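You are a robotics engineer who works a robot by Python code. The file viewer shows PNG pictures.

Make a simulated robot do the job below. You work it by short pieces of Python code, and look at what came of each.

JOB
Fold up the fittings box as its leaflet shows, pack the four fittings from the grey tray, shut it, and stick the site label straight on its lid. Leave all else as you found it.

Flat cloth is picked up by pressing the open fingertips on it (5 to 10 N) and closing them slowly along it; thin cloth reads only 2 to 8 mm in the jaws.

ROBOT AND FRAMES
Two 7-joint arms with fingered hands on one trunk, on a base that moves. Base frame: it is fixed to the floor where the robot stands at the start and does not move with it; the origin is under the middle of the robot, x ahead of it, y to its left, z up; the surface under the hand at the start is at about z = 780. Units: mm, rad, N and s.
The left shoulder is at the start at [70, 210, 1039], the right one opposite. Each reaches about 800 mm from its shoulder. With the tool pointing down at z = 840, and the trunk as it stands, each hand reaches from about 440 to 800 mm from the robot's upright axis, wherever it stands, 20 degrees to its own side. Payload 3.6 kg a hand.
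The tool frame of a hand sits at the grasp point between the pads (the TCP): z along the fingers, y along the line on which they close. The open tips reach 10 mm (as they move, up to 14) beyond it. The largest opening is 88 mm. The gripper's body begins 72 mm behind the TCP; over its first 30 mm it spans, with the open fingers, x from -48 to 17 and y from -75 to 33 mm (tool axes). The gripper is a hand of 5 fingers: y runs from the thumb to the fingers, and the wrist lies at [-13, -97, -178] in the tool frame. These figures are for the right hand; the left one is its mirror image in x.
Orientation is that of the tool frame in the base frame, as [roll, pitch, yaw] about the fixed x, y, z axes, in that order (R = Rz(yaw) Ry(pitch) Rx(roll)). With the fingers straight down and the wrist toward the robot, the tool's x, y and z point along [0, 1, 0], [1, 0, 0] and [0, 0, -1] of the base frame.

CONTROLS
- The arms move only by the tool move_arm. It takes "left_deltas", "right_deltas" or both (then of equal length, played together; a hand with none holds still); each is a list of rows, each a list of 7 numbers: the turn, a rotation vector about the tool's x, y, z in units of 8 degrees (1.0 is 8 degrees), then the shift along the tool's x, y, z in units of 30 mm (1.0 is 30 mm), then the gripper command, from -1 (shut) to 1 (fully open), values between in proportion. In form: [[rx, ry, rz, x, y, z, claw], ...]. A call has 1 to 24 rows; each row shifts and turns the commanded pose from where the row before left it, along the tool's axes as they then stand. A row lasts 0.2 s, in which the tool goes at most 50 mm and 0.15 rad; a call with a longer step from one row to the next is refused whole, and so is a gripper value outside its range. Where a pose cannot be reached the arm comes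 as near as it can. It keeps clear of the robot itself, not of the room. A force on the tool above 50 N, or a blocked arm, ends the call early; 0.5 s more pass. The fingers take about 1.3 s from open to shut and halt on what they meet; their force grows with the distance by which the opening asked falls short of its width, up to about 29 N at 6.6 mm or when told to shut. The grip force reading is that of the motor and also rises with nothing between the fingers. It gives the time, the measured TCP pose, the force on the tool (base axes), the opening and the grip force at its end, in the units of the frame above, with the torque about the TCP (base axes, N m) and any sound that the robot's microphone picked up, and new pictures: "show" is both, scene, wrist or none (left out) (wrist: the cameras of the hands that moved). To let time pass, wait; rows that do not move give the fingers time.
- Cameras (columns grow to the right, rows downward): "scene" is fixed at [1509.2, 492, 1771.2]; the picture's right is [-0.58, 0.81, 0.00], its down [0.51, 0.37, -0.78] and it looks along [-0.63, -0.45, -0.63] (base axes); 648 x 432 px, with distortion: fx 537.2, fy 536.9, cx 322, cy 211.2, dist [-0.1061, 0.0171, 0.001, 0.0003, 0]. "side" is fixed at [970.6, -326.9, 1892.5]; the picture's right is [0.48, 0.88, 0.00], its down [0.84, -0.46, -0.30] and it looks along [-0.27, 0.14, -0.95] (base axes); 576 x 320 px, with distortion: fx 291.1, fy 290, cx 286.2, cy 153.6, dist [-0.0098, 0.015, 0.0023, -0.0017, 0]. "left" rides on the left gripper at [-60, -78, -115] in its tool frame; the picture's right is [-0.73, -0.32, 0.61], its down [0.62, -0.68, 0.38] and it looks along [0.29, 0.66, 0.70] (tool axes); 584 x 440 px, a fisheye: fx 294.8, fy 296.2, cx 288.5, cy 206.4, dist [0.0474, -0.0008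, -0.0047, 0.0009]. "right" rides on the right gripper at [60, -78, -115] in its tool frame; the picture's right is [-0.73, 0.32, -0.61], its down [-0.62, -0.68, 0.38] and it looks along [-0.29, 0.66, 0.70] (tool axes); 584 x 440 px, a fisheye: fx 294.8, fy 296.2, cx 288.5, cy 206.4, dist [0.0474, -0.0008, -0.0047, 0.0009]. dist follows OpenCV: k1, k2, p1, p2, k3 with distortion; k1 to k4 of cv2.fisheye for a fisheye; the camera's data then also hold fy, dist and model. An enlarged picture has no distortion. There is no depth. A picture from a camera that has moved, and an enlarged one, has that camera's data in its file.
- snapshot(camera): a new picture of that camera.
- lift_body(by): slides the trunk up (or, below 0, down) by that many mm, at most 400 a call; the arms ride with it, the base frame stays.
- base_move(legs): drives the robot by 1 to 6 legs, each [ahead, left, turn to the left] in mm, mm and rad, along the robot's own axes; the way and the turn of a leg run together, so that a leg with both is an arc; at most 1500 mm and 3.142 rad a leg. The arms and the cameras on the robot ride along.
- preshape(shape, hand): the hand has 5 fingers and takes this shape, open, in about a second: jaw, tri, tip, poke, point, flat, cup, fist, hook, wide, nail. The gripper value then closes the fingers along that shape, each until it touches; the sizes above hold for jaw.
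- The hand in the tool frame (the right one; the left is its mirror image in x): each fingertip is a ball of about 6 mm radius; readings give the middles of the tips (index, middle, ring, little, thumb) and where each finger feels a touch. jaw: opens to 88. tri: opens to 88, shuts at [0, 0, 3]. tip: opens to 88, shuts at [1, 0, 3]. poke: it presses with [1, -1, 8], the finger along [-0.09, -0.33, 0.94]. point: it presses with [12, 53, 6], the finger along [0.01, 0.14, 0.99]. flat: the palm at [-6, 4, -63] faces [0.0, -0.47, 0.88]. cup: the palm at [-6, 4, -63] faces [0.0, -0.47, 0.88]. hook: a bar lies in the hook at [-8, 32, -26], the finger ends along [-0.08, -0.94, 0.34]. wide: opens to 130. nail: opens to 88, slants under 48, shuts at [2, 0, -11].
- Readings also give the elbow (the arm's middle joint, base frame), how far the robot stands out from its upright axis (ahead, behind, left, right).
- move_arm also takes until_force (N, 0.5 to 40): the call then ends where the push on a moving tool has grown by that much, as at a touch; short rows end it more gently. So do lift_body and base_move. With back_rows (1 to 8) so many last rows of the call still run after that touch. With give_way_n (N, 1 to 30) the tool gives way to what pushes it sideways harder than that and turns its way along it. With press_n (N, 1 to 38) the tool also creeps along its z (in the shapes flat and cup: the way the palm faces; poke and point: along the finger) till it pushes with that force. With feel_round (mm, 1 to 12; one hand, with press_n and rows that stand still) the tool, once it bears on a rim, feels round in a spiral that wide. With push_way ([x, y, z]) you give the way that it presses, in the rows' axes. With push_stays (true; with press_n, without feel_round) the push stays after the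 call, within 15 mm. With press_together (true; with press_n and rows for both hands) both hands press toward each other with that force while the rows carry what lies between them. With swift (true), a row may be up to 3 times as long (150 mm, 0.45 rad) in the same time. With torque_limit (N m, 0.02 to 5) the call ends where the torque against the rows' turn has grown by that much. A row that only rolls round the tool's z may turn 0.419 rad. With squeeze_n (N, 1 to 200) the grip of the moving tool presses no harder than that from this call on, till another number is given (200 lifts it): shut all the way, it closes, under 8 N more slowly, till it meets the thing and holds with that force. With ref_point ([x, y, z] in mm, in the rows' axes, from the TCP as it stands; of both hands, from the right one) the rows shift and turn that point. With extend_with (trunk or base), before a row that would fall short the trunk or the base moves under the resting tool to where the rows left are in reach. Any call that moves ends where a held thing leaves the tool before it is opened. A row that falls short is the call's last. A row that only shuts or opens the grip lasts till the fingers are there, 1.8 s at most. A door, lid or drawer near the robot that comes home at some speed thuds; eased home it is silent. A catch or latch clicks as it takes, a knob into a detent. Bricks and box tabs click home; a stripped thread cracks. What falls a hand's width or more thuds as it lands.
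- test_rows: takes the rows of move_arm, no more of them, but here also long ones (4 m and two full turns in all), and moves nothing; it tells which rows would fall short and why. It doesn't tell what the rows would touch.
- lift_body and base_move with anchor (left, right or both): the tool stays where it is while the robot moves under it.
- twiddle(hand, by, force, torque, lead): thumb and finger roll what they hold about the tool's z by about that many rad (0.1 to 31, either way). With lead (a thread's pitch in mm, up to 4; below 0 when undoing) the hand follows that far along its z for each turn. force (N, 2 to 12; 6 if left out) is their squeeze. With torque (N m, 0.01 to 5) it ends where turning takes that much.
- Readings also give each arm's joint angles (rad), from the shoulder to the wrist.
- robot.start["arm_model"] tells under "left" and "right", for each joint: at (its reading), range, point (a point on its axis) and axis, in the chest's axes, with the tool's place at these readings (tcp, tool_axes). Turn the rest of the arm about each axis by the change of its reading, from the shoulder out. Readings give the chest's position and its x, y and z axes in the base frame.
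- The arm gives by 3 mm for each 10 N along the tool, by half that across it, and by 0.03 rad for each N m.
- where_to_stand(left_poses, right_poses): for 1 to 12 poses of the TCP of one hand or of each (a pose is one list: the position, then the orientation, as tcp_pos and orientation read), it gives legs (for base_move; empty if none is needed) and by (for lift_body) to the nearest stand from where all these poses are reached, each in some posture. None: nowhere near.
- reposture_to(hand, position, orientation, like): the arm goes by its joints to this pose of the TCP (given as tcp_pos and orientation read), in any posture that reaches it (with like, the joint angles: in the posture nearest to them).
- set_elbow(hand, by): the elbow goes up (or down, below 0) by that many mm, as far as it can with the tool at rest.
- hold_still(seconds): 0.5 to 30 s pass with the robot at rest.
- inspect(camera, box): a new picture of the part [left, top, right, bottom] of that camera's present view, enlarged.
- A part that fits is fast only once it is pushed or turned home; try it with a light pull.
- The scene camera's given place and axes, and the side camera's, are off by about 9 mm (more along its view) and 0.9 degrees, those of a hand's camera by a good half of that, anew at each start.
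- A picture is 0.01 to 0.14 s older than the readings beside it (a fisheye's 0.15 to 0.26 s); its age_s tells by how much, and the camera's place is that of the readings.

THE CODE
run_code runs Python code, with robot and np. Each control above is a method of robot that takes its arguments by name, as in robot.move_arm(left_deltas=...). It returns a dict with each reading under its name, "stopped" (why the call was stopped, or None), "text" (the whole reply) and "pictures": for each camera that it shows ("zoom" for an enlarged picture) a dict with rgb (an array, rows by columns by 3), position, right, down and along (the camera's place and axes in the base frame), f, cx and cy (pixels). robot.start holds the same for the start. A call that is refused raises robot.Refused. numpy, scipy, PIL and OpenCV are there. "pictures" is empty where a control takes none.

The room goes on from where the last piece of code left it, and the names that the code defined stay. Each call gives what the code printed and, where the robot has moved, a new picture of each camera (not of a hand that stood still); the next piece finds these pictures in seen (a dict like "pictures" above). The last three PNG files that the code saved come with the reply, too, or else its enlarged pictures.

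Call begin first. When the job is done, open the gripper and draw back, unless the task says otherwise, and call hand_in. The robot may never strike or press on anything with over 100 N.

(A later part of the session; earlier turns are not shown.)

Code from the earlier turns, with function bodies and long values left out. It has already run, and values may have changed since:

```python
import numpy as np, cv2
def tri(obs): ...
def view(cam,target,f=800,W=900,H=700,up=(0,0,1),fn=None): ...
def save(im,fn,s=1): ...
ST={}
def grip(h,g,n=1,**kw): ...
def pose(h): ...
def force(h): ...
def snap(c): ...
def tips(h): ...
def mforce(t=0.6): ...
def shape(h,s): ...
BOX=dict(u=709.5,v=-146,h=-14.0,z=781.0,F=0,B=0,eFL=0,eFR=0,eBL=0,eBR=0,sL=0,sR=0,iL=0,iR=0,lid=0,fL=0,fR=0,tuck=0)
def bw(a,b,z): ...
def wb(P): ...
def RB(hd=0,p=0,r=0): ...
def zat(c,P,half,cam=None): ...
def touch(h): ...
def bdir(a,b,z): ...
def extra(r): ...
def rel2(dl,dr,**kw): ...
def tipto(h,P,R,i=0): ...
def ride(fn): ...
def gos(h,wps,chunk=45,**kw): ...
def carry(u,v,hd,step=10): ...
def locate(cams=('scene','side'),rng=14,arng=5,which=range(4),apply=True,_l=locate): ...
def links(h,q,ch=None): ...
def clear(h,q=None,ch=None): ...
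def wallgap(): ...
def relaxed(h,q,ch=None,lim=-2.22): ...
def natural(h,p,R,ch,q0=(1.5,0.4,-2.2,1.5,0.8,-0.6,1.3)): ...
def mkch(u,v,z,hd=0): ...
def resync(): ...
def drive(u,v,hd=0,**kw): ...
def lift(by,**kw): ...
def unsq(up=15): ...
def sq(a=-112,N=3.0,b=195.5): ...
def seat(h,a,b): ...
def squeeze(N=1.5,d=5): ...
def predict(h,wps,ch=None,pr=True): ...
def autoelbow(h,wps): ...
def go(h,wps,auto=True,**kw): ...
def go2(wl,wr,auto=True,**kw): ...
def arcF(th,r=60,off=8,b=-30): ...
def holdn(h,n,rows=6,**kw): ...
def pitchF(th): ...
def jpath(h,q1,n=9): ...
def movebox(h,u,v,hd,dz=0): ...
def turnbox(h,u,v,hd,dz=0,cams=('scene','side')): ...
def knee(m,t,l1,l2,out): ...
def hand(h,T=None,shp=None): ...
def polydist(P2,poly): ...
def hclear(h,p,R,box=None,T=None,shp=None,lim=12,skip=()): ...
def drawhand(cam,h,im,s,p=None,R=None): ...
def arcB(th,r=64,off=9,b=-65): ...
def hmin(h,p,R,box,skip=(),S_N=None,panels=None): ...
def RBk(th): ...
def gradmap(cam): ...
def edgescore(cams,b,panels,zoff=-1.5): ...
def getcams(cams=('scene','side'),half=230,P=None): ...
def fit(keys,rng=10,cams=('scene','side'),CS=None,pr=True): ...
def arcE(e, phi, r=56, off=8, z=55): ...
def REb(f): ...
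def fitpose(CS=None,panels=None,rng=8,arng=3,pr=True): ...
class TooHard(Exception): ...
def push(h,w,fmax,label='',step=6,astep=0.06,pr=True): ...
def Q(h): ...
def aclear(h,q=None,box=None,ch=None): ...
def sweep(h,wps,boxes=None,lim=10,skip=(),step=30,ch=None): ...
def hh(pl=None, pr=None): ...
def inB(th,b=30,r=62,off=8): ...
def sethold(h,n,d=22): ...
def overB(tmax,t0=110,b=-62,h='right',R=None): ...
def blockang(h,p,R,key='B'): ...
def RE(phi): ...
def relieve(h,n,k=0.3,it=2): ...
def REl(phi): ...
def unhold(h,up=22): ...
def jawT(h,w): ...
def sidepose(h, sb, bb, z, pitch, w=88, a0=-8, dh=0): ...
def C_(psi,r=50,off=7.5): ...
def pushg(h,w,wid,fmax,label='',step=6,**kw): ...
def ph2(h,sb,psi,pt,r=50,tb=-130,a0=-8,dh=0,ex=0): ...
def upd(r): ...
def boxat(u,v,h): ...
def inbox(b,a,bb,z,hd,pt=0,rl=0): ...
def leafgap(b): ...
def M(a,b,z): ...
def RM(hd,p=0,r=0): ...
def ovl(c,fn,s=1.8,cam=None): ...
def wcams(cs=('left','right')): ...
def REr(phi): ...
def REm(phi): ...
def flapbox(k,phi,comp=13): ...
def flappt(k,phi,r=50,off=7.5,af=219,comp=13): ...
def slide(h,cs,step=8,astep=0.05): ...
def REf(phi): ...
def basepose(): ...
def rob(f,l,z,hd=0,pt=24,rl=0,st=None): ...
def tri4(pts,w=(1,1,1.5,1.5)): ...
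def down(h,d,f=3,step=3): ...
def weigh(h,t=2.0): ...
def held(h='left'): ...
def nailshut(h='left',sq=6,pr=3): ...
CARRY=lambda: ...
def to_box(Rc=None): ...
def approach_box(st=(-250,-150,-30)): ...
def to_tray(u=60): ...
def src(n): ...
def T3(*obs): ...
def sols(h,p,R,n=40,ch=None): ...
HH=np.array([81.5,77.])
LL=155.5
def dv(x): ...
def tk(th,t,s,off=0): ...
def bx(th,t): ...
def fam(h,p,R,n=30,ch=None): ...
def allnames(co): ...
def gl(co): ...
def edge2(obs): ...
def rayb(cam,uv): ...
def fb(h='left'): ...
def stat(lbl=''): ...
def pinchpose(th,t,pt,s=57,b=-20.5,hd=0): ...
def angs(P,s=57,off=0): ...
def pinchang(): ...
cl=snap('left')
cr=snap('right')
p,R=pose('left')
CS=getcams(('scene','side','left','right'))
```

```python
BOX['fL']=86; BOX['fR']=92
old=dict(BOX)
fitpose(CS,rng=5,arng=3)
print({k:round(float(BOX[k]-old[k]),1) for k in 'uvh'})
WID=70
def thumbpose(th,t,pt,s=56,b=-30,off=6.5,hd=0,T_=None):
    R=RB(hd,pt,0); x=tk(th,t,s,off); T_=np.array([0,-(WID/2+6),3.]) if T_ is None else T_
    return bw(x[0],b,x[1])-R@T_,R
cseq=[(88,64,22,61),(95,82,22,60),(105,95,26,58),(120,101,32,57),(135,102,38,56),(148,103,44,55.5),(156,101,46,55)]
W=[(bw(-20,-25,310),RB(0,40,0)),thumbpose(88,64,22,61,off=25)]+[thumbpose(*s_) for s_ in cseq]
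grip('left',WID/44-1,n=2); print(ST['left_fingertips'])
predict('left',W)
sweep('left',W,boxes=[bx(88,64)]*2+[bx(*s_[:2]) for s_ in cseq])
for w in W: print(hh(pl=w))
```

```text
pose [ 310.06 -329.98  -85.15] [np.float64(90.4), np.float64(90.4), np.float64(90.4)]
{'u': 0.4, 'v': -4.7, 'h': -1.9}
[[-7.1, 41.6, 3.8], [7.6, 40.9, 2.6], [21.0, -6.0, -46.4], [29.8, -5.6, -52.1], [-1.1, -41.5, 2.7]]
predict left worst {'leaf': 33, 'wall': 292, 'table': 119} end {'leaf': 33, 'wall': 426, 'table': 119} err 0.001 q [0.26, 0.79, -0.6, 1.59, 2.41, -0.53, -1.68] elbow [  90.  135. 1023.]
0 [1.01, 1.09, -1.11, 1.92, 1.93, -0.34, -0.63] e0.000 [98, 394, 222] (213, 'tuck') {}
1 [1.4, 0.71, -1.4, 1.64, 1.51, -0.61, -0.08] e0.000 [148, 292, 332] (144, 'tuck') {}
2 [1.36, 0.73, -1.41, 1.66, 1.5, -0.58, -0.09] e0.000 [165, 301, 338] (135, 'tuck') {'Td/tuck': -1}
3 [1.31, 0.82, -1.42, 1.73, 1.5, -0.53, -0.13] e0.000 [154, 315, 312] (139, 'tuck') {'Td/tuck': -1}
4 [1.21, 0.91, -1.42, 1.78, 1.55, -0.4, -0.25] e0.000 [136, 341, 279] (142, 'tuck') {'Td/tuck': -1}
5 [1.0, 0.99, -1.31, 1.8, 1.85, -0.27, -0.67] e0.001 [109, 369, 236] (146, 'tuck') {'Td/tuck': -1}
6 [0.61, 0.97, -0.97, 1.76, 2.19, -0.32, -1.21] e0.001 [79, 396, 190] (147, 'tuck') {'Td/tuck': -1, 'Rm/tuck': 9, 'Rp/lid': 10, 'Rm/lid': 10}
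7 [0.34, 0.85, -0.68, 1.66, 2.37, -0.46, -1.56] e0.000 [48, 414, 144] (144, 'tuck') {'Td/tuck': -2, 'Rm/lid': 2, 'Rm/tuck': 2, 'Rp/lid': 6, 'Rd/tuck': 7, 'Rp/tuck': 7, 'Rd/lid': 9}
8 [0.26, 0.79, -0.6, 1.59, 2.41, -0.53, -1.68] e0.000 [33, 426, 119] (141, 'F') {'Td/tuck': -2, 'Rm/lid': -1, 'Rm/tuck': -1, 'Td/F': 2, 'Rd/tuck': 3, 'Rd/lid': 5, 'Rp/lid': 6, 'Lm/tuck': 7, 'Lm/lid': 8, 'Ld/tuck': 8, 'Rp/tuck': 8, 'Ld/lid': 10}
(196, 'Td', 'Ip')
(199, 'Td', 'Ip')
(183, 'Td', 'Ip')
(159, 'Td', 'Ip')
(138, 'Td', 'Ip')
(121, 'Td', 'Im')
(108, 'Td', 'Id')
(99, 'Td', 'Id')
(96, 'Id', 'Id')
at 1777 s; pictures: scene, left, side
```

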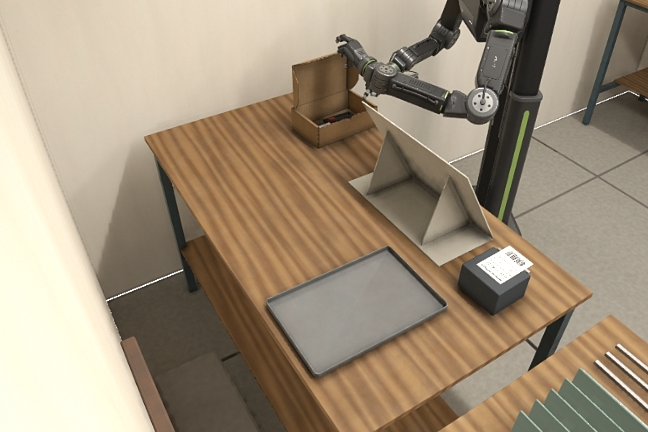

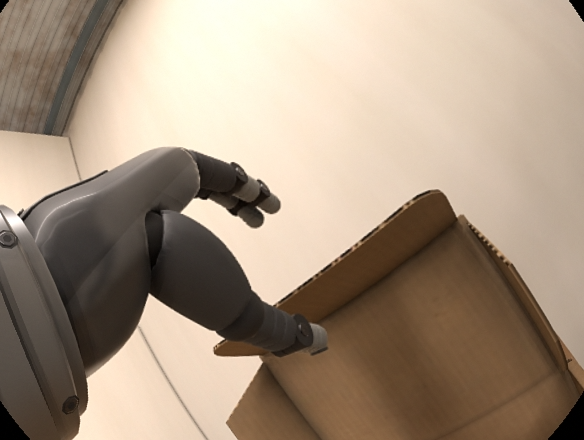

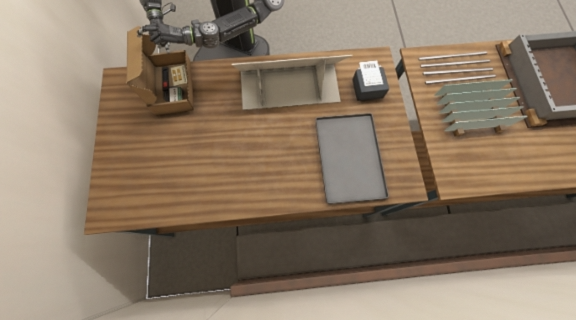

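```python
p,R=pose('left')
go('left',[(p+bdir(-25,0,0)+np.array([0,0,25]),RB(10,50,0))],quiet=True,auto=False,step=10)
shape('left','jaw'); grip('left',WID/44-1,n=2); print(ST['left_fingertips'],force('right'),touch('right'))
TH_=np.array(ST['left_fingertips'][4])
def tp_(s_,**kw): return thumbpose(*s_,hd=15,T_=np.array([0,-41.3,2.7]),**kw)
W=[(bw(-20,-25,315),RB(12,40,0)),tp_((88,64,22,61),off=25)]+[tp_(s_) for s_ in cseq]
predict('left',W)
sweep('left',W,boxes=[bx(88,64)]*2+[bx(*s_[:2]) for s_ in cseq])
print(hh(pl=W[-1]))
```

```text
[[-3.0, 39.6, 5.0], [9.0, 40.7, 3.4], [23.7, 42.4, -0.6], [34.4, 39.7, -12.4], [0.0, -42.2, 2.9]] [-1.   -0.22  7.8 ] {'I': [-15.7, -123.2, 78.3]}
predict left worst {'leaf': 69, 'wall': 294, 'table': 119} end {'leaf': 69, 'wall': 427, 'table': 119} err 0.001 q [1.36, 0.92, -2.27, 1.75, 1.69, 0.75, -0.34] elbow [ 199.  101. 1175.]
0 [1.8, 1.1, -2.07, 2.07, 2.73, 0.21, -1.16] e0.000 [150, 394, 310] (214, 'tuck') {}
1 [2.19, 0.4, -2.55, 1.75, 2.85, 0.19, -0.61] e0.001 [187, 294, 336] (143, 'tuck') {}
2 [2.16, 0.42, -2.55, 1.77, 2.83, 0.22, -0.63] e0.000 [246, 302, 337] (134, 'tuck') {'Td/tuck': -2}
3 [2.12, 0.51, -2.56, 1.84, 2.77, 0.27, -0.66] e0.000 [217, 316, 312] (138, 'tuck') {'Td/tuck': -2}
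4 [2.01, 0.65, -2.52, 1.9, 2.62, 0.36, -0.7] e0.000 [181, 343, 279] (141, 'tuck') {'Td/tuck': -2}
5 [1.82, 0.83, -2.42, 1.94, 2.37, 0.43, -0.7] e0.000 [144, 370, 236] (145, 'tuck') {'Td/tuck': -2}
6 [1.59, 0.94, -2.31, 1.9, 2.03, 0.51, -0.56] e0.000 [111, 397, 190] (145, 'tuck') {'Td/tuck': -2}
7 [1.43, 0.95, -2.27, 1.81, 1.77, 0.66, -0.4] e0.000 [83, 415, 144] (142, 'tuck') {'Td/tuck': -2}
8 [1.36, 0.92, -2.27, 1.75, 1.69, 0.75, -0.34] e0.000 [69, 427, 119] (139, 'F') {'Td/tuck': -2, 'Td/F': 1}
(100, 'Td', 'Id')
at 1781 s; pictures: scene, right, left, side
```

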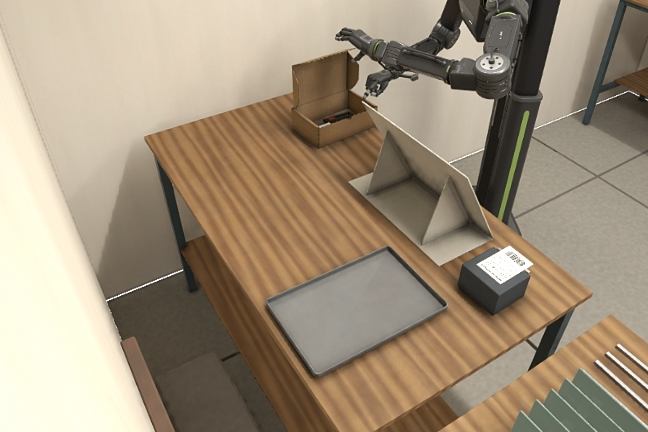

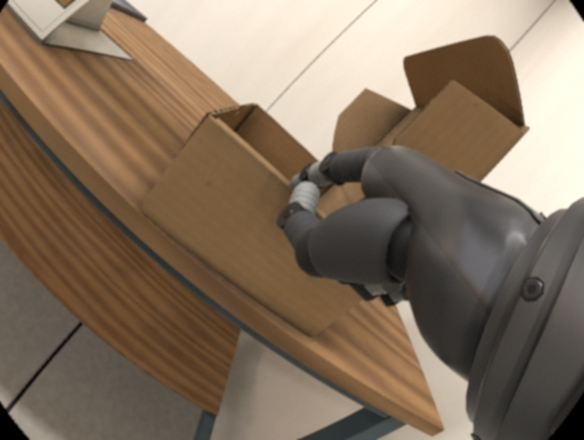

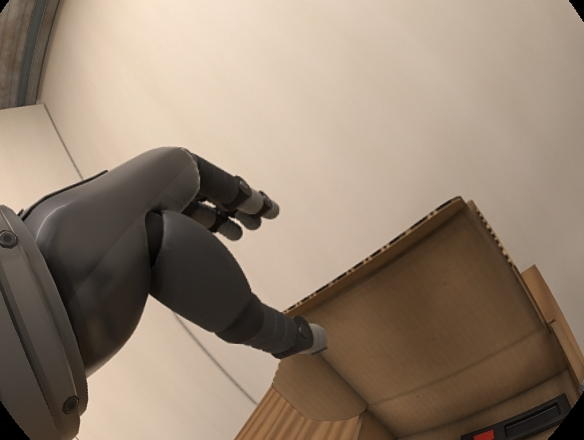

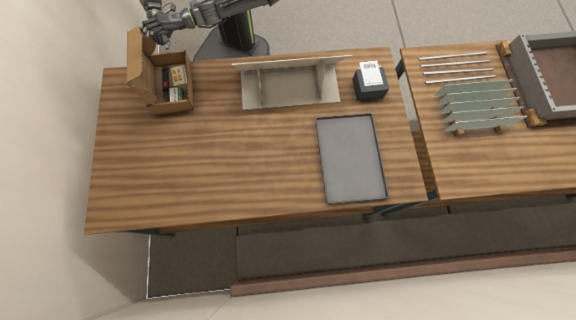

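```python
print(Q('left'))
def tp_(s_,**kw): return thumbpose(*s_[:4],hd=s_[4],T_=np.array([0,-41.3,2.7]),**kw)
for hds in ([0,0,0,0,2,4,5],[0,0,0,3,6,9,10],[0,0,3,8,13,15,15]):
    cs2=[c_+(h_,) for c_,h_ in zip(cseq,hds)]
    W=[(bw(-20,-25,315),RB(0,35,0)),tp_(cs2[0],off=25)]+[tp_(s_) for s_ in cs2]
    sweep('left',W,boxes=[bx(88,64)]*2+[bx(*s_[:2]) for s_ in cseq]); print()
```

```text
[0.76, 1.19, -1.0, 2.06, 2.18, -0.0, -0.95]
0 [1.57, 1.1, -1.73, 1.92, 2.2, -0.22, -0.72] e0.001 [135, 394, 307] (217, 'tuck') {}
1 [1.88, 0.63, -2.09, 1.64, 2.09, -0.21, -0.31] e0.000 [168, 292, 344] (144, 'tuck') {}
2 [1.85, 0.66, -2.11, 1.66, 2.07, -0.18, -0.32] e0.000 [206, 300, 337] (135, 'tuck') {'Td/tuck': -2}
3 [1.82, 0.74, -2.13, 1.73, 2.04, -0.14, -0.36] e0.000 [182, 314, 312] (139, 'tuck') {'Td/tuck': -2}
4 [1.65, 0.86, -2.01, 1.78, 2.02, -0.11, -0.5] e0.000 [146, 341, 279] (142, 'tuck') {'Td/tuck': -2}
5 [1.19, 1.0, -1.56, 1.8, 2.11, -0.17, -0.86] e0.001 [110, 368, 236] (146, 'tuck') {'Td/tuck': -2}
6 [0.7, 1.0, -1.09, 1.78, 2.3, -0.23, -1.27] e0.001 [83, 395, 190] (147, 'tuck') {'Td/tuck': -2}
7 [0.34, 0.88, -0.74, 1.7, 2.43, -0.33, -1.6] e0.000 [57, 414, 144] (144, 'tuck') {'Td/tuck': -2}
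8 [0.24, 0.81, -0.63, 1.65, 2.46, -0.4, -1.72] e0.000 [44, 426, 119] (141, 'F') {'Td/tuck': -2, 'Td/F': 1}

0 [1.57, 1.1, -1.73, 1.92, 2.2, -0.22, -0.72] e0.001 [135, 394, 307] (217, 'tuck') {}
1 [1.88, 0.63, -2.09, 1.64, 2.09, -0.21, -0.31] e0.000 [168, 292, 344] (144, 'tuck') {}
2 [1.85, 0.66, -2.11, 1.66, 2.07, -0.18, -0.32] e0.000 [206, 300, 337] (135, 'tuck') {'Td/tuck': -2}
3 [1.82, 0.74, -2.13, 1.73, 2.04, -0.14, -0.36] e0.000 [182, 314, 312] (139, 'tuck') {'Td/tuck': -2}
4 [1.65, 0.86, -2.01, 1.78, 2.02, -0.11, -0.5] e0.000 [146, 341, 279] (142, 'tuck') {'Td/tuck': -2}
5 [1.31, 1.0, -1.73, 1.83, 1.99, -0.06, -0.68] e0.001 [116, 368, 236] (146, 'tuck') {'Td/tuck': -2}
6 [0.69, 1.02, -1.11, 1.82, 2.07, -0.13, -1.03] e0.000 [91, 395, 190] (147, 'tuck') {'Td/tuck': -2}
7 [0.26, 0.85, -0.65, 1.76, 2.2, -0.25, -1.4] e0.000 [68, 414, 144] (144, 'tuck') {'Td/tuck': -2}
8 [0.15, 0.75, -0.51, 1.7, 2.23, -0.33, -1.54] e0.000 [56, 427, 119] (141, 'F') {'Td/tuck': -2, 'Td/F': 1}

0 [1.57, 1.1, -1.73, 1.92, 2.2, -0.22, -0.72] e0.001 [135, 394, 307] (217, 'tuck') {}
1 [1.88, 0.63, -2.09, 1.64, 2.09, -0.21, -0.31] e0.000 [168, 292, 344] (144, 'tuck') {}
2 [1.85, 0.66, -2.11, 1.66, 2.07, -0.18, -0.32] e0.000 [206, 300, 337] (135, 'tuck') {'Td/tuck': -2}
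3 [1.82, 0.74, -2.13, 1.73, 2.04, -0.14, -0.36] e0.000 [182, 314, 312] (139, 'tuck') {'Td/tuck': -2}
4 [1.82, 0.8, -2.24, 1.81, 2.0, 0.04, -0.35] e0.000 [157, 341, 279] (142, 'tuck') {'Td/tuck': -2}
5 [1.78, 0.86, -2.37, 1.88, 2.0, 0.31, -0.41] e0.000 [130, 369, 236] (146, 'tuck') {'Td/tuck': -2}
6 [1.65, 0.91, -2.38, 1.89, 1.94, 0.53, -0.45] e0.000 [107, 396, 190] (146, 'tuck') {'Td/tuck': -2}
7 [1.49, 0.91, -2.37, 1.81, 1.8, 0.72, -0.38] e0.000 [83, 415, 144] (142, 'tuck') {'Td/tuck': -2}
8 [1.42, 0.89, -2.37, 1.75, 1.72, 0.8, -0.33] e0.000 [69, 427, 119] (139, 'F') {'Td/tuck': -2, 'Td/F': 1}
at 1781 s; pictures: none, as the robot has not moved
```

```python
cs2=[c_+(h_,) for c_,h_ in zip(cseq,[0,0,0,3,6,9,10])]
holdn('right',10); relieve('right',10); print(touch('right'))
for w in [(bw(-30,-25,315),RB(0,35,0)),tp_(cs2[0],off=25)]:
    go('left',[w],quiet=True,auto=False,step=10,astep=0.05); print(Q('left'),clear('left'))
stat('over')
cl=snap('left'); cr=snap('right'); save(cl['rgb'],'a.png',2)
print(edge2([(cl,(300,200)),(cr,(250,30))]) if False else '')
ovl('left','b.png')
```

```text
right [ 142.83 -341.15  837.4 ] hpr [ 6.53 30.97  0.47] F [-1.15 -0.61  8.5 ] w 0.1 gf 0.0 elb [-305. -471.  945.]
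{'I': [-15.9, -121.5, 78.4]}
[1.52, 1.15, -1.68, 1.95, 2.19, -0.24, -0.73] {'leaf': 153, 'wall': 406, 'table': 341}
[1.87, 0.64, -2.08, 1.64, 2.07, -0.22, -0.3] {'leaf': 217, 'wall': 292, 'table': 354}
over L [-0.1  0.1 -0.2] R [ 0.1 -0.4  9.3] w 72.4 gf 0.0 {} tipsI/T [122.6 -35.3 309.6] [ 45.1 -28.9 281.6] Rtip [ -16.  -123.6   82.7] [1.87, 0.64, -2.07, 1.64, 2.07, -0.22, -0.3]
at 1789 s; pictures: scene, left, side, a.png, b.png
```

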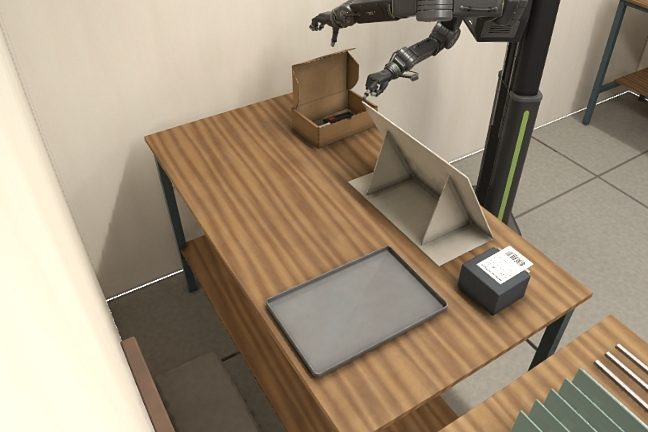

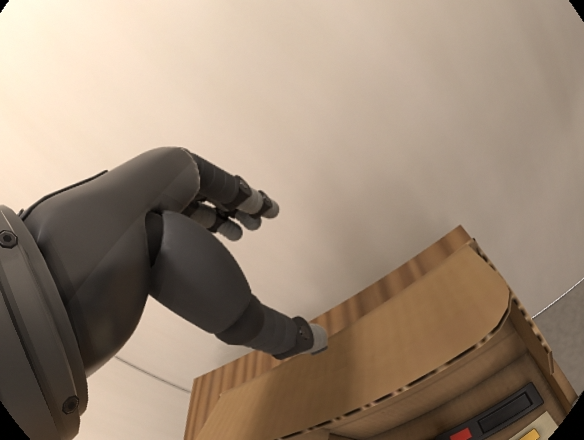

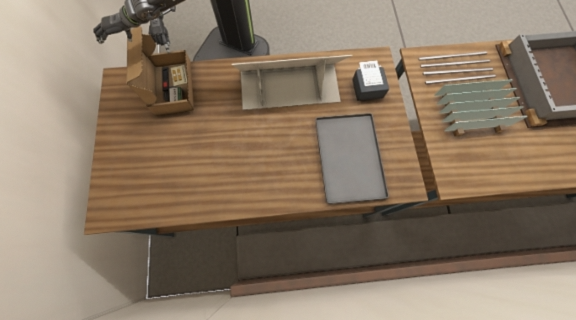

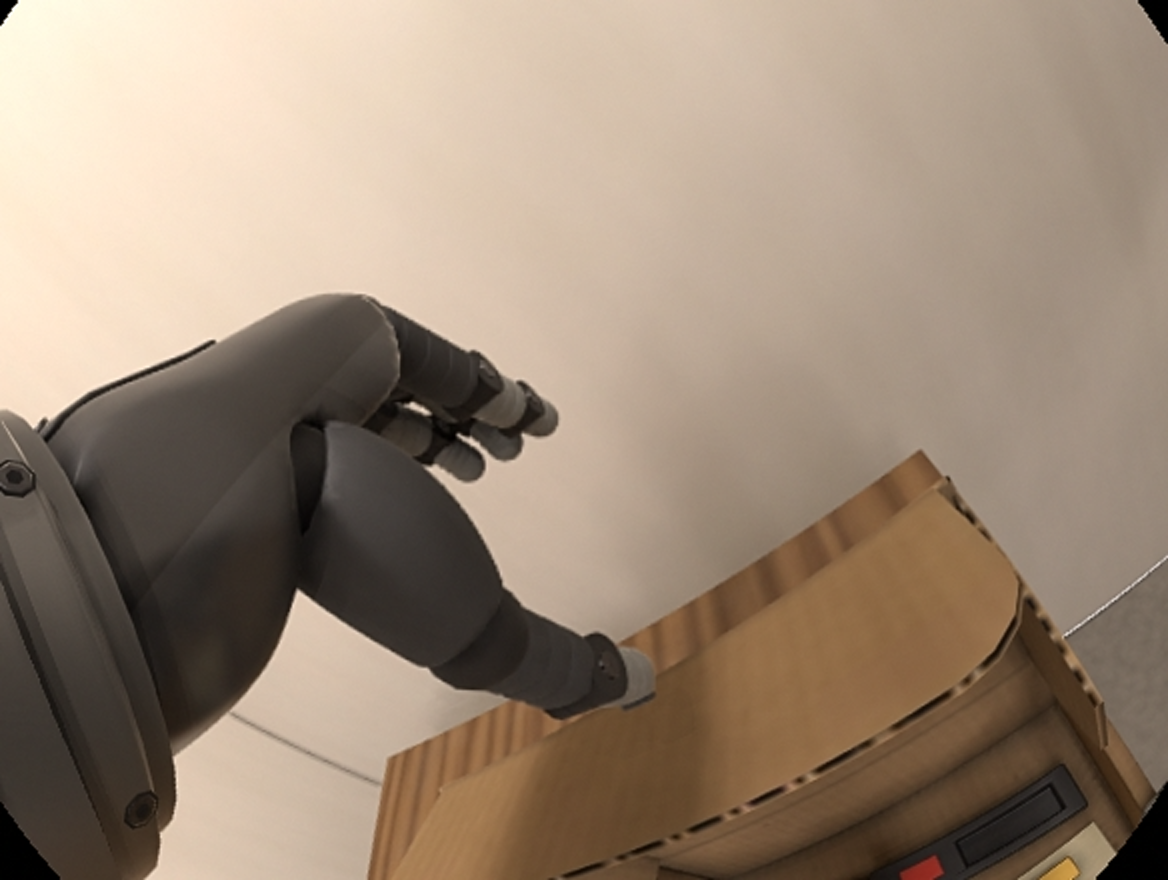

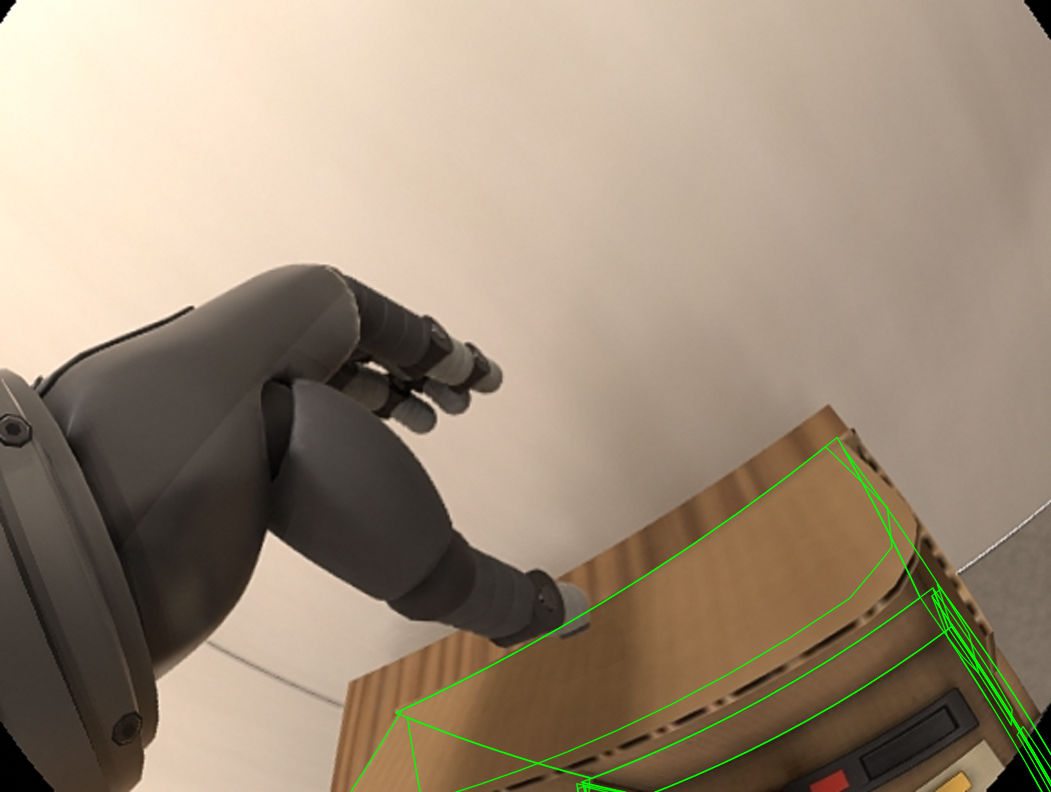

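```python
cprev=CS[2]; print(type(cprev))
cprev=cprev if isinstance(cprev,dict) else cprev[0]
save(cr['rgb'],'c.png',2)
print('tip L/R',edge2([(cl,(780/2,793/2)),(cr,(810/1.8,80/1.8))]))
print('tip L/L',edge2([(cl,(780/2,793/2)),(cprev,(640/1.8,438/1.8))]))
print('crease corner R',[ (wb(P).round(1),e) for P,e in [tri([(cl,(947/2,479/2)),(cprev,(830/1.8,387/1.8)),(cr,(953/1.8,230/1.8))])]])
print(tk(88,64,71),tk(88,64,0))
```

```text
<class 'tuple'>
tip L/R [ 14.73 264.72]
tip L/L [ 14.86 264.38]
crease corner R [(array([  78.7, -115.5,  234. ]), [0.6, 0.5, 0.4])]
[ 24.24 265.74] [ 86.93 232.41]
at 1789 s; pictures: c.png
```

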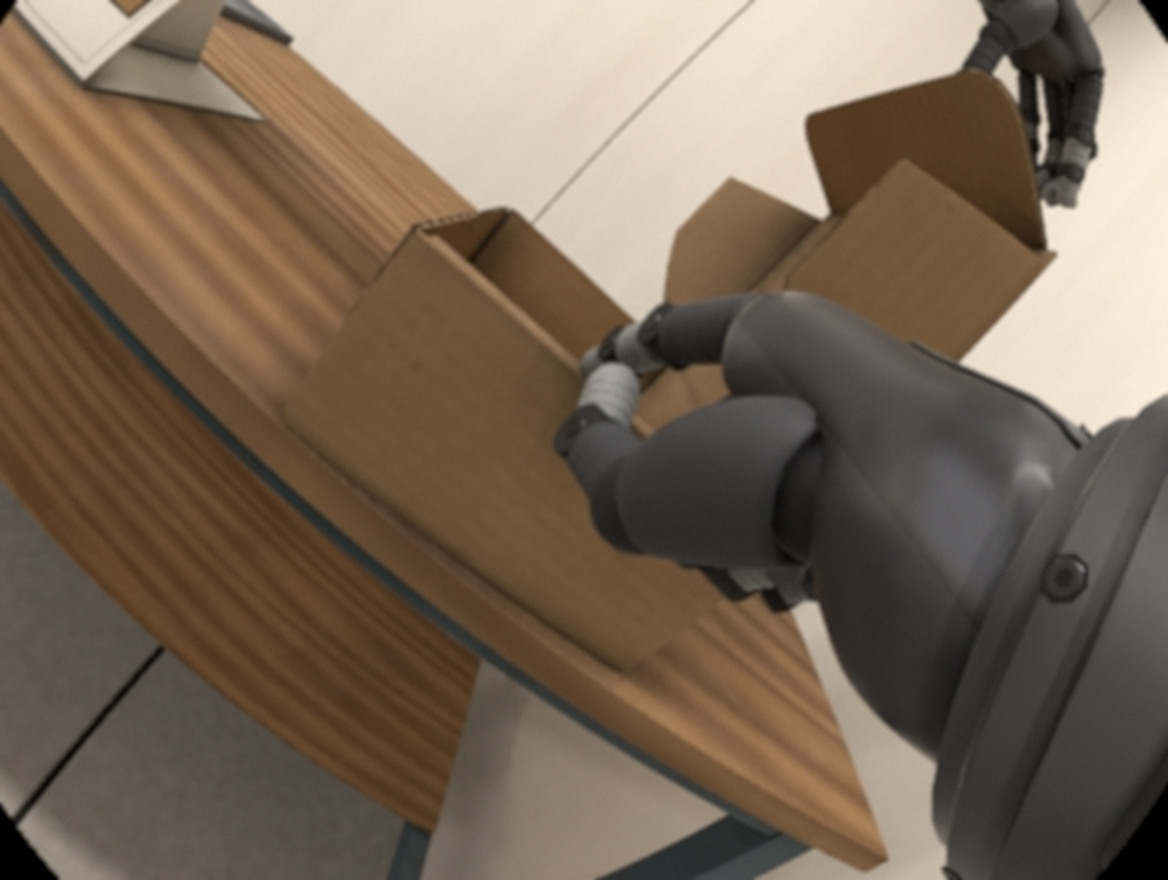

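```python
HH=np.array([81.,78.]); LL=156.
cs2=[(91,63.5,22,60,0),(95,73,22,59.5,0),(99,83,23,59,0),(104,92,26,58,0),(110,98,28,57.5,1),(120,101,32,57,3),(128,102,35,56.5,5),(135,102,38,56,6),(142,103,41,55.5,8),(148,103,44,55.5,9),(152,103,45,55,10),(156,101,46,55,10)]
def thumbang(s): return angs(wb(tips('left')[4]),s=s,off=6.5)
go('left',[tp_(cs2[0],off=16),tp_(cs2[0],off=7)],quiet=True,auto=False,step=4,astep=0.05); stat('touch')
for s_ in cs2[1:5]:
    go('left',[tp_(s_)],quiet=True,auto=False,step=5,astep=0.04)
    fl,fr=stat(str(s_)); print('   ang',thumbang(s_[3]),touch('right'))
    if np.linalg.norm(fl)>8: print('too hard'); break
cl=snap('left'); cr=snap('right'); save(cl['rgb'],'a.png',2); view(cr,bw(-10,-20,170),f=700,W=900,H=700,fn='b.png')
```

```text
touch L [0.1 0.2 0.2] R [-0.2 -0.5 10.1] w 72.2 gf 0.1 {'T': [23.7, -32.7, 259.4]} tipsI/T [102.5 -35.6 294.6] [ 25.8 -30.3 267.8] Rtip [ -16.  -123.6   82.6] [1.85, 0.7, -2.1, 1.7, 2.04, -0.19, -0.31]
(95, 73, 22, 59.5, 0) L [ 0.6 -0.2  0.6] R [-0.3 -0.2  9.7] w 73.0 gf 0.1 {'T': [7.7, -34.6, 245.6]} tipsI/T [ 86.6 -37.2 280.7] [ 10.  -31.5 254. ] Rtip [ -16.1 -123.6   82.6] [1.83, 0.74, -2.1, 1.74, 2.02, -0.18, -0.33]
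   ang (np.float64(95.5), np.float64(70.5)) {'I': [-16.5, -123.8, 78.8]}
(99, 83, 23, 59, 0) L [ 0.4 -0.3  2.1] R [-0.3  0.2  9.8] w 73.4 gf 0.1 {'T': [-4.4, -32.5, 228.3]} tipsI/T [ 73.8 -34.8 266.4] [ -2.6 -28.5 236. ] Rtip [ -16.5 -124.4   81.7] [1.78, 0.8, -2.09, 1.76, 1.99, -0.14, -0.36]
   ang (np.float64(99.0), np.float64(83.5)) {'I': [-16.6, -124.5, 78.5]}
(104, 92, 26, 58, 0) L [0.1 0.3 2.3] R [0.  0.1 9.8] w 72.6 gf 0.1 {'T': [-17.2, -31.0, 212.9]} tipsI/T [ 59.8 -34.1 253.2] [-15.  -27.7 219.7] Rtip [ -16.6 -123.5   82.4] [1.68, 0.86, -2.02, 1.79, 1.98, -0.11, -0.44]
   ang (np.float64(104.2), np.float64(91.5)) {'I': [-16.2, -124.1, 78.5]}
(110, 98, 28, 57.5, 1) L [-0.1 -0.1  2.5] R [-0.4  0.1  9.8] w 74.5 gf 0.1 {'T': [-25.3, -30.6, 196.9]} tipsI/T [ 47.9 -32.9 239.1] [-26.6 -30.3 201.1] Rtip [ -15.6 -124.5   82. ] [1.56, 0.93, -1.93, 1.81, 1.96, -0.09, -0.51]
   ang (np.float64(110.5), np.float64(99.5)) {'I': [-16.2, -124.0, 78.5]}
at 1799 s; pictures: scene, right, left, side, a.png, b.png
```

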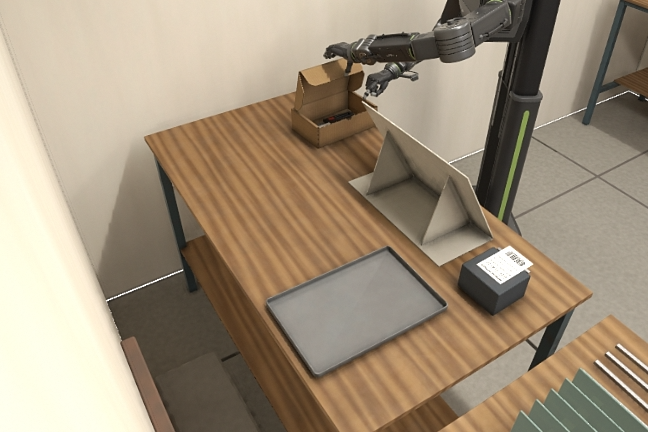

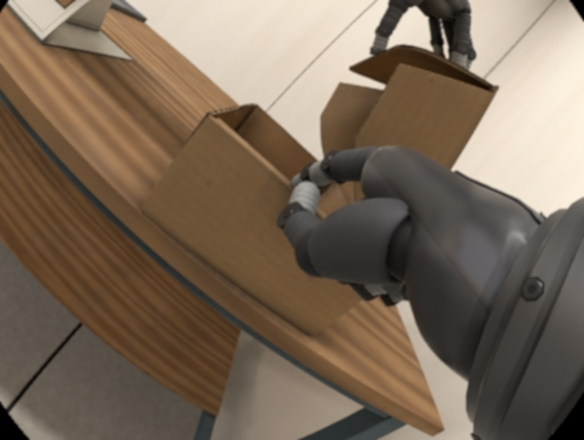

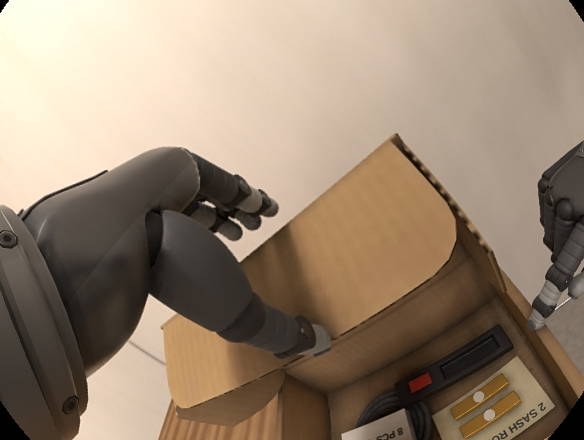

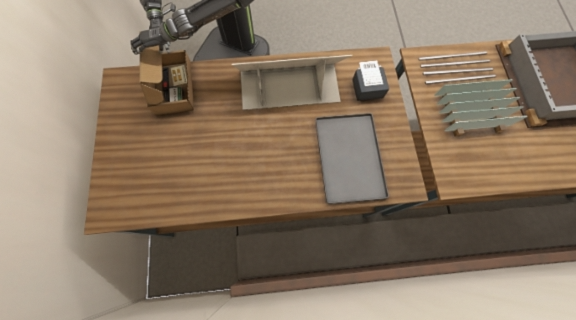

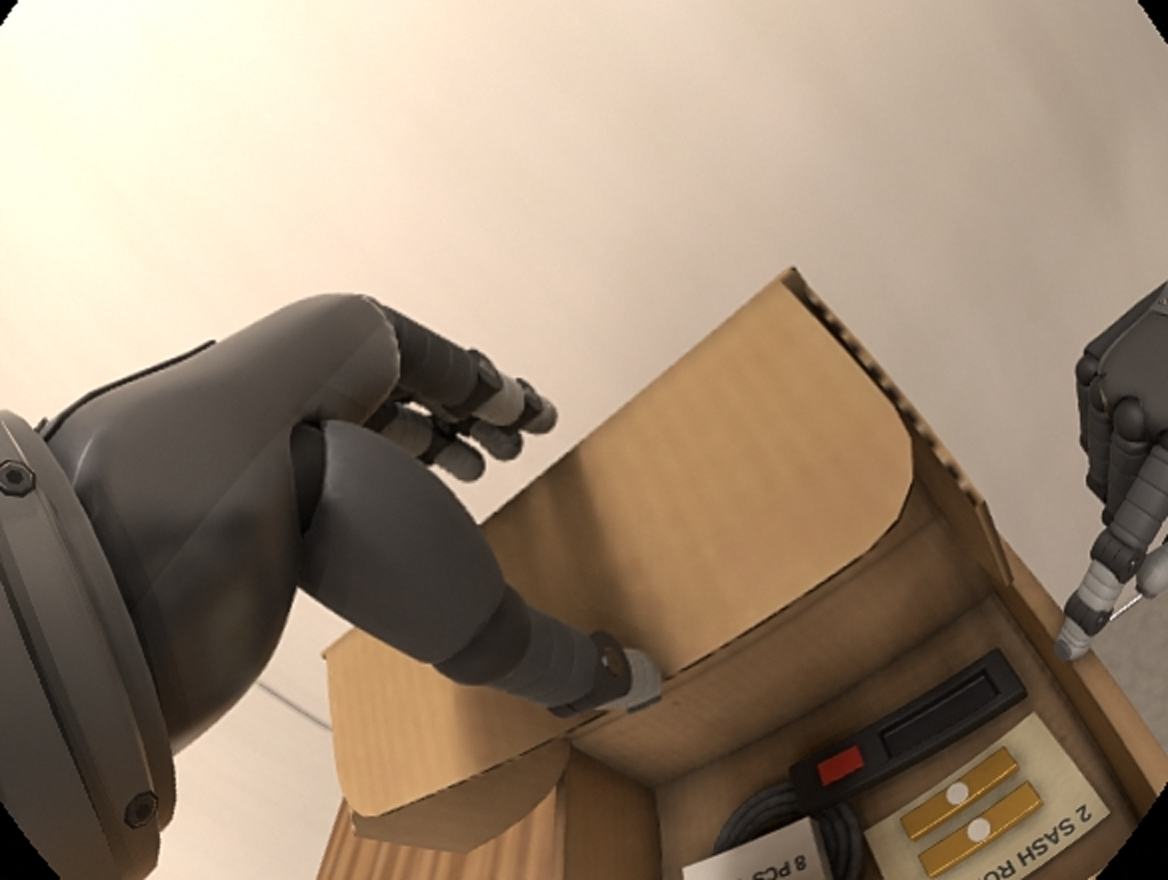

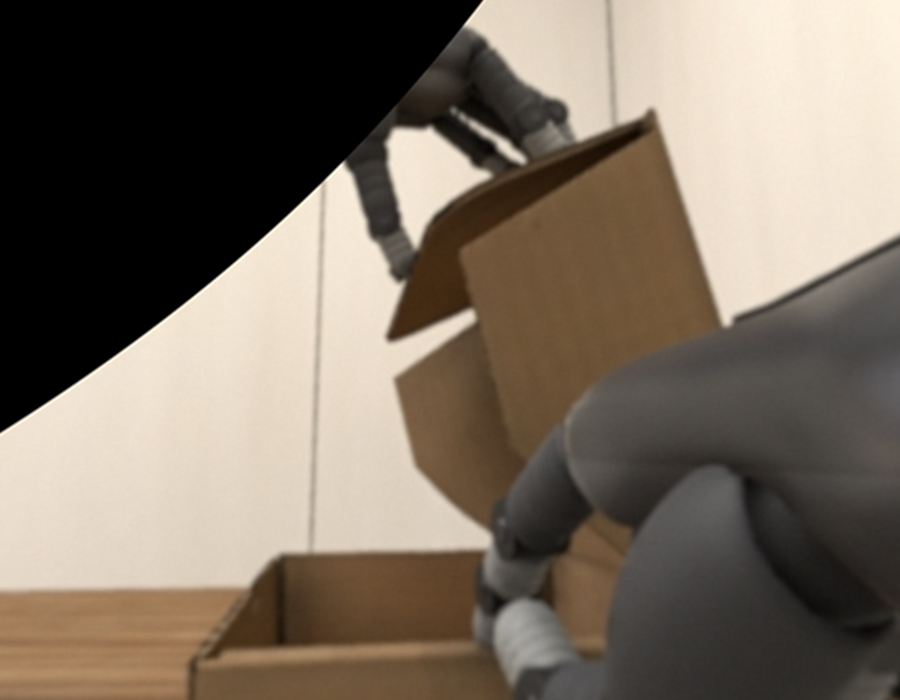

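```python
save(cr['rgb'],'c.png',2)
P,e=tri([(cl,(794/2,268/2)),(cr,(497,88))]); print('crease R',wb(P),e)
print('tip',edge2([(cl,(750/2,628/2)),(cr,(372,59))]))
zs=zat('scene',bw(30,0,110),150); save(zs['rgb'],'a.png',1.5)
zd=zat('side',bw(30,0,110),150); save(zd['rgb'],'b.png',1.5)
```

```text
crease R [  35.29 -113.86  227.27] [0.2, 0.2]
tip [-26.32 195.68]
at 1799 s; pictures: c.png, a.png, b.png
```

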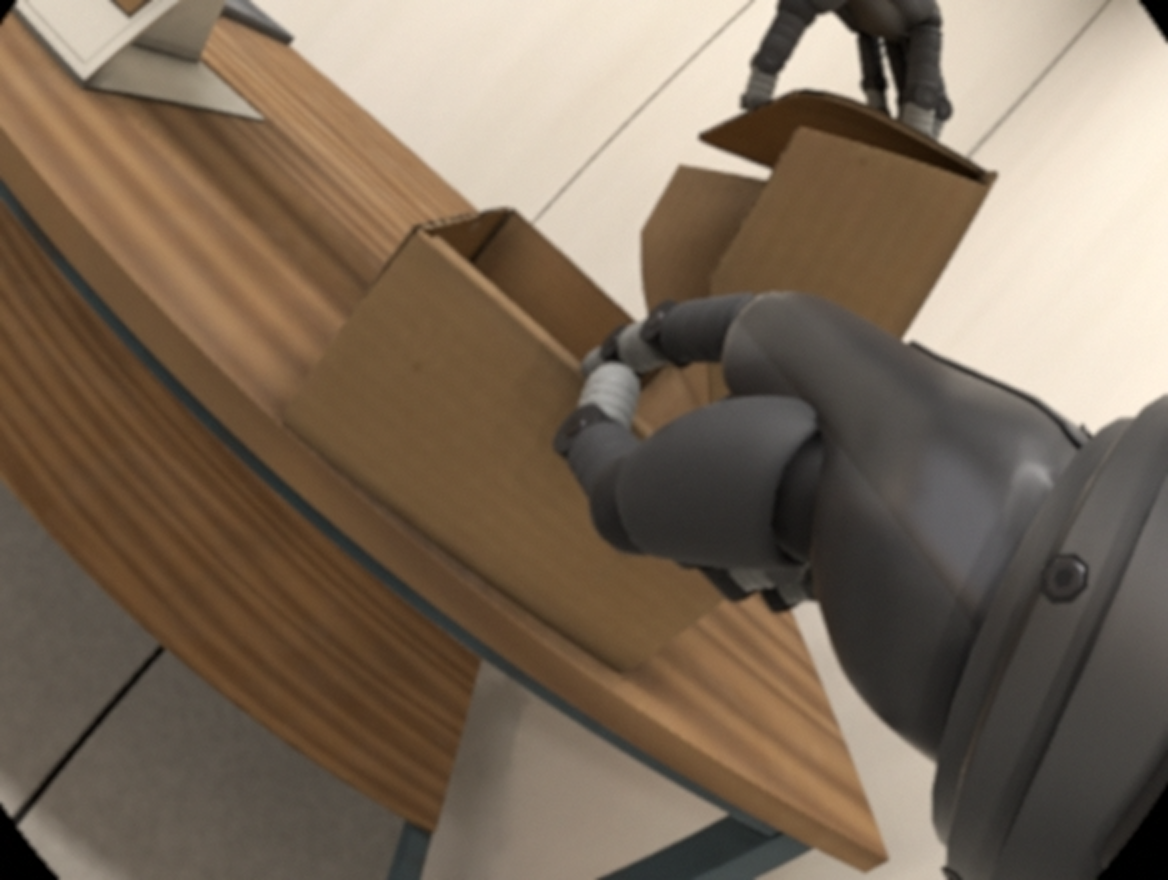

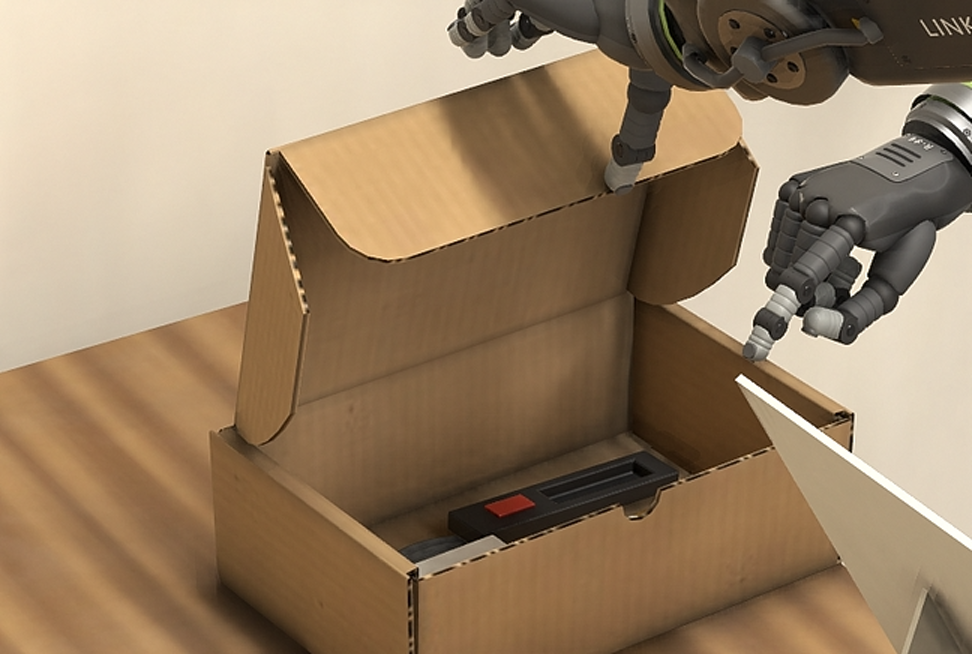

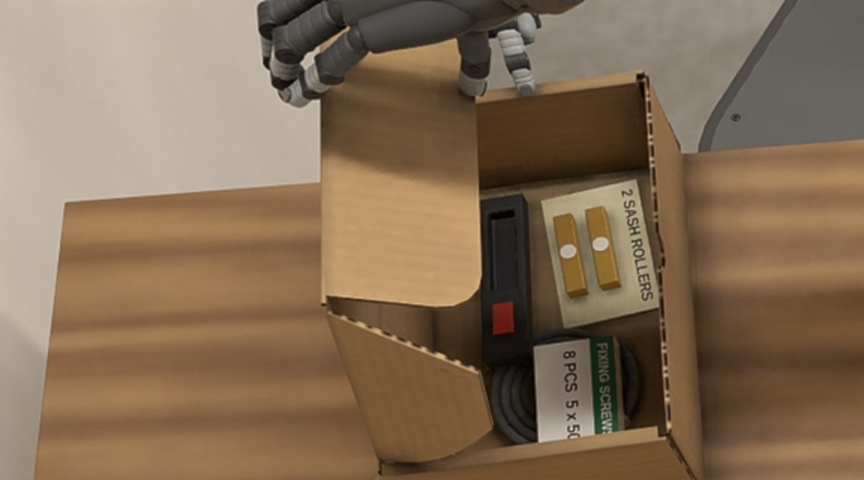

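```python
z1=zat('scene',bw(62,114,85),45); save(z1['rgb'],'a.png',1.3)
z2=zat('side',bw(55,114,85),55); save(z2['rgb'],'b.png',1.3)
z3=zat('left',bw(55,-114,85),60); z4=zat('left',bw(55,114,85),60)
im=np.hstack([cv2.resize(z4['rgb'],(700,525)),cv2.resize(z3['rgb'],(700,525))]); save(im,'c.png',1)
print(mforce(2.0), fb('left'))
```

```text
{'left': array([-0.83,  0.26,  2.19]), 'right': array([-0.06,  0.18,  9.85])} [-1.  -1.1  2.3]
at 1801 s; pictures: scene, side, a.png, b.png, c.png
```

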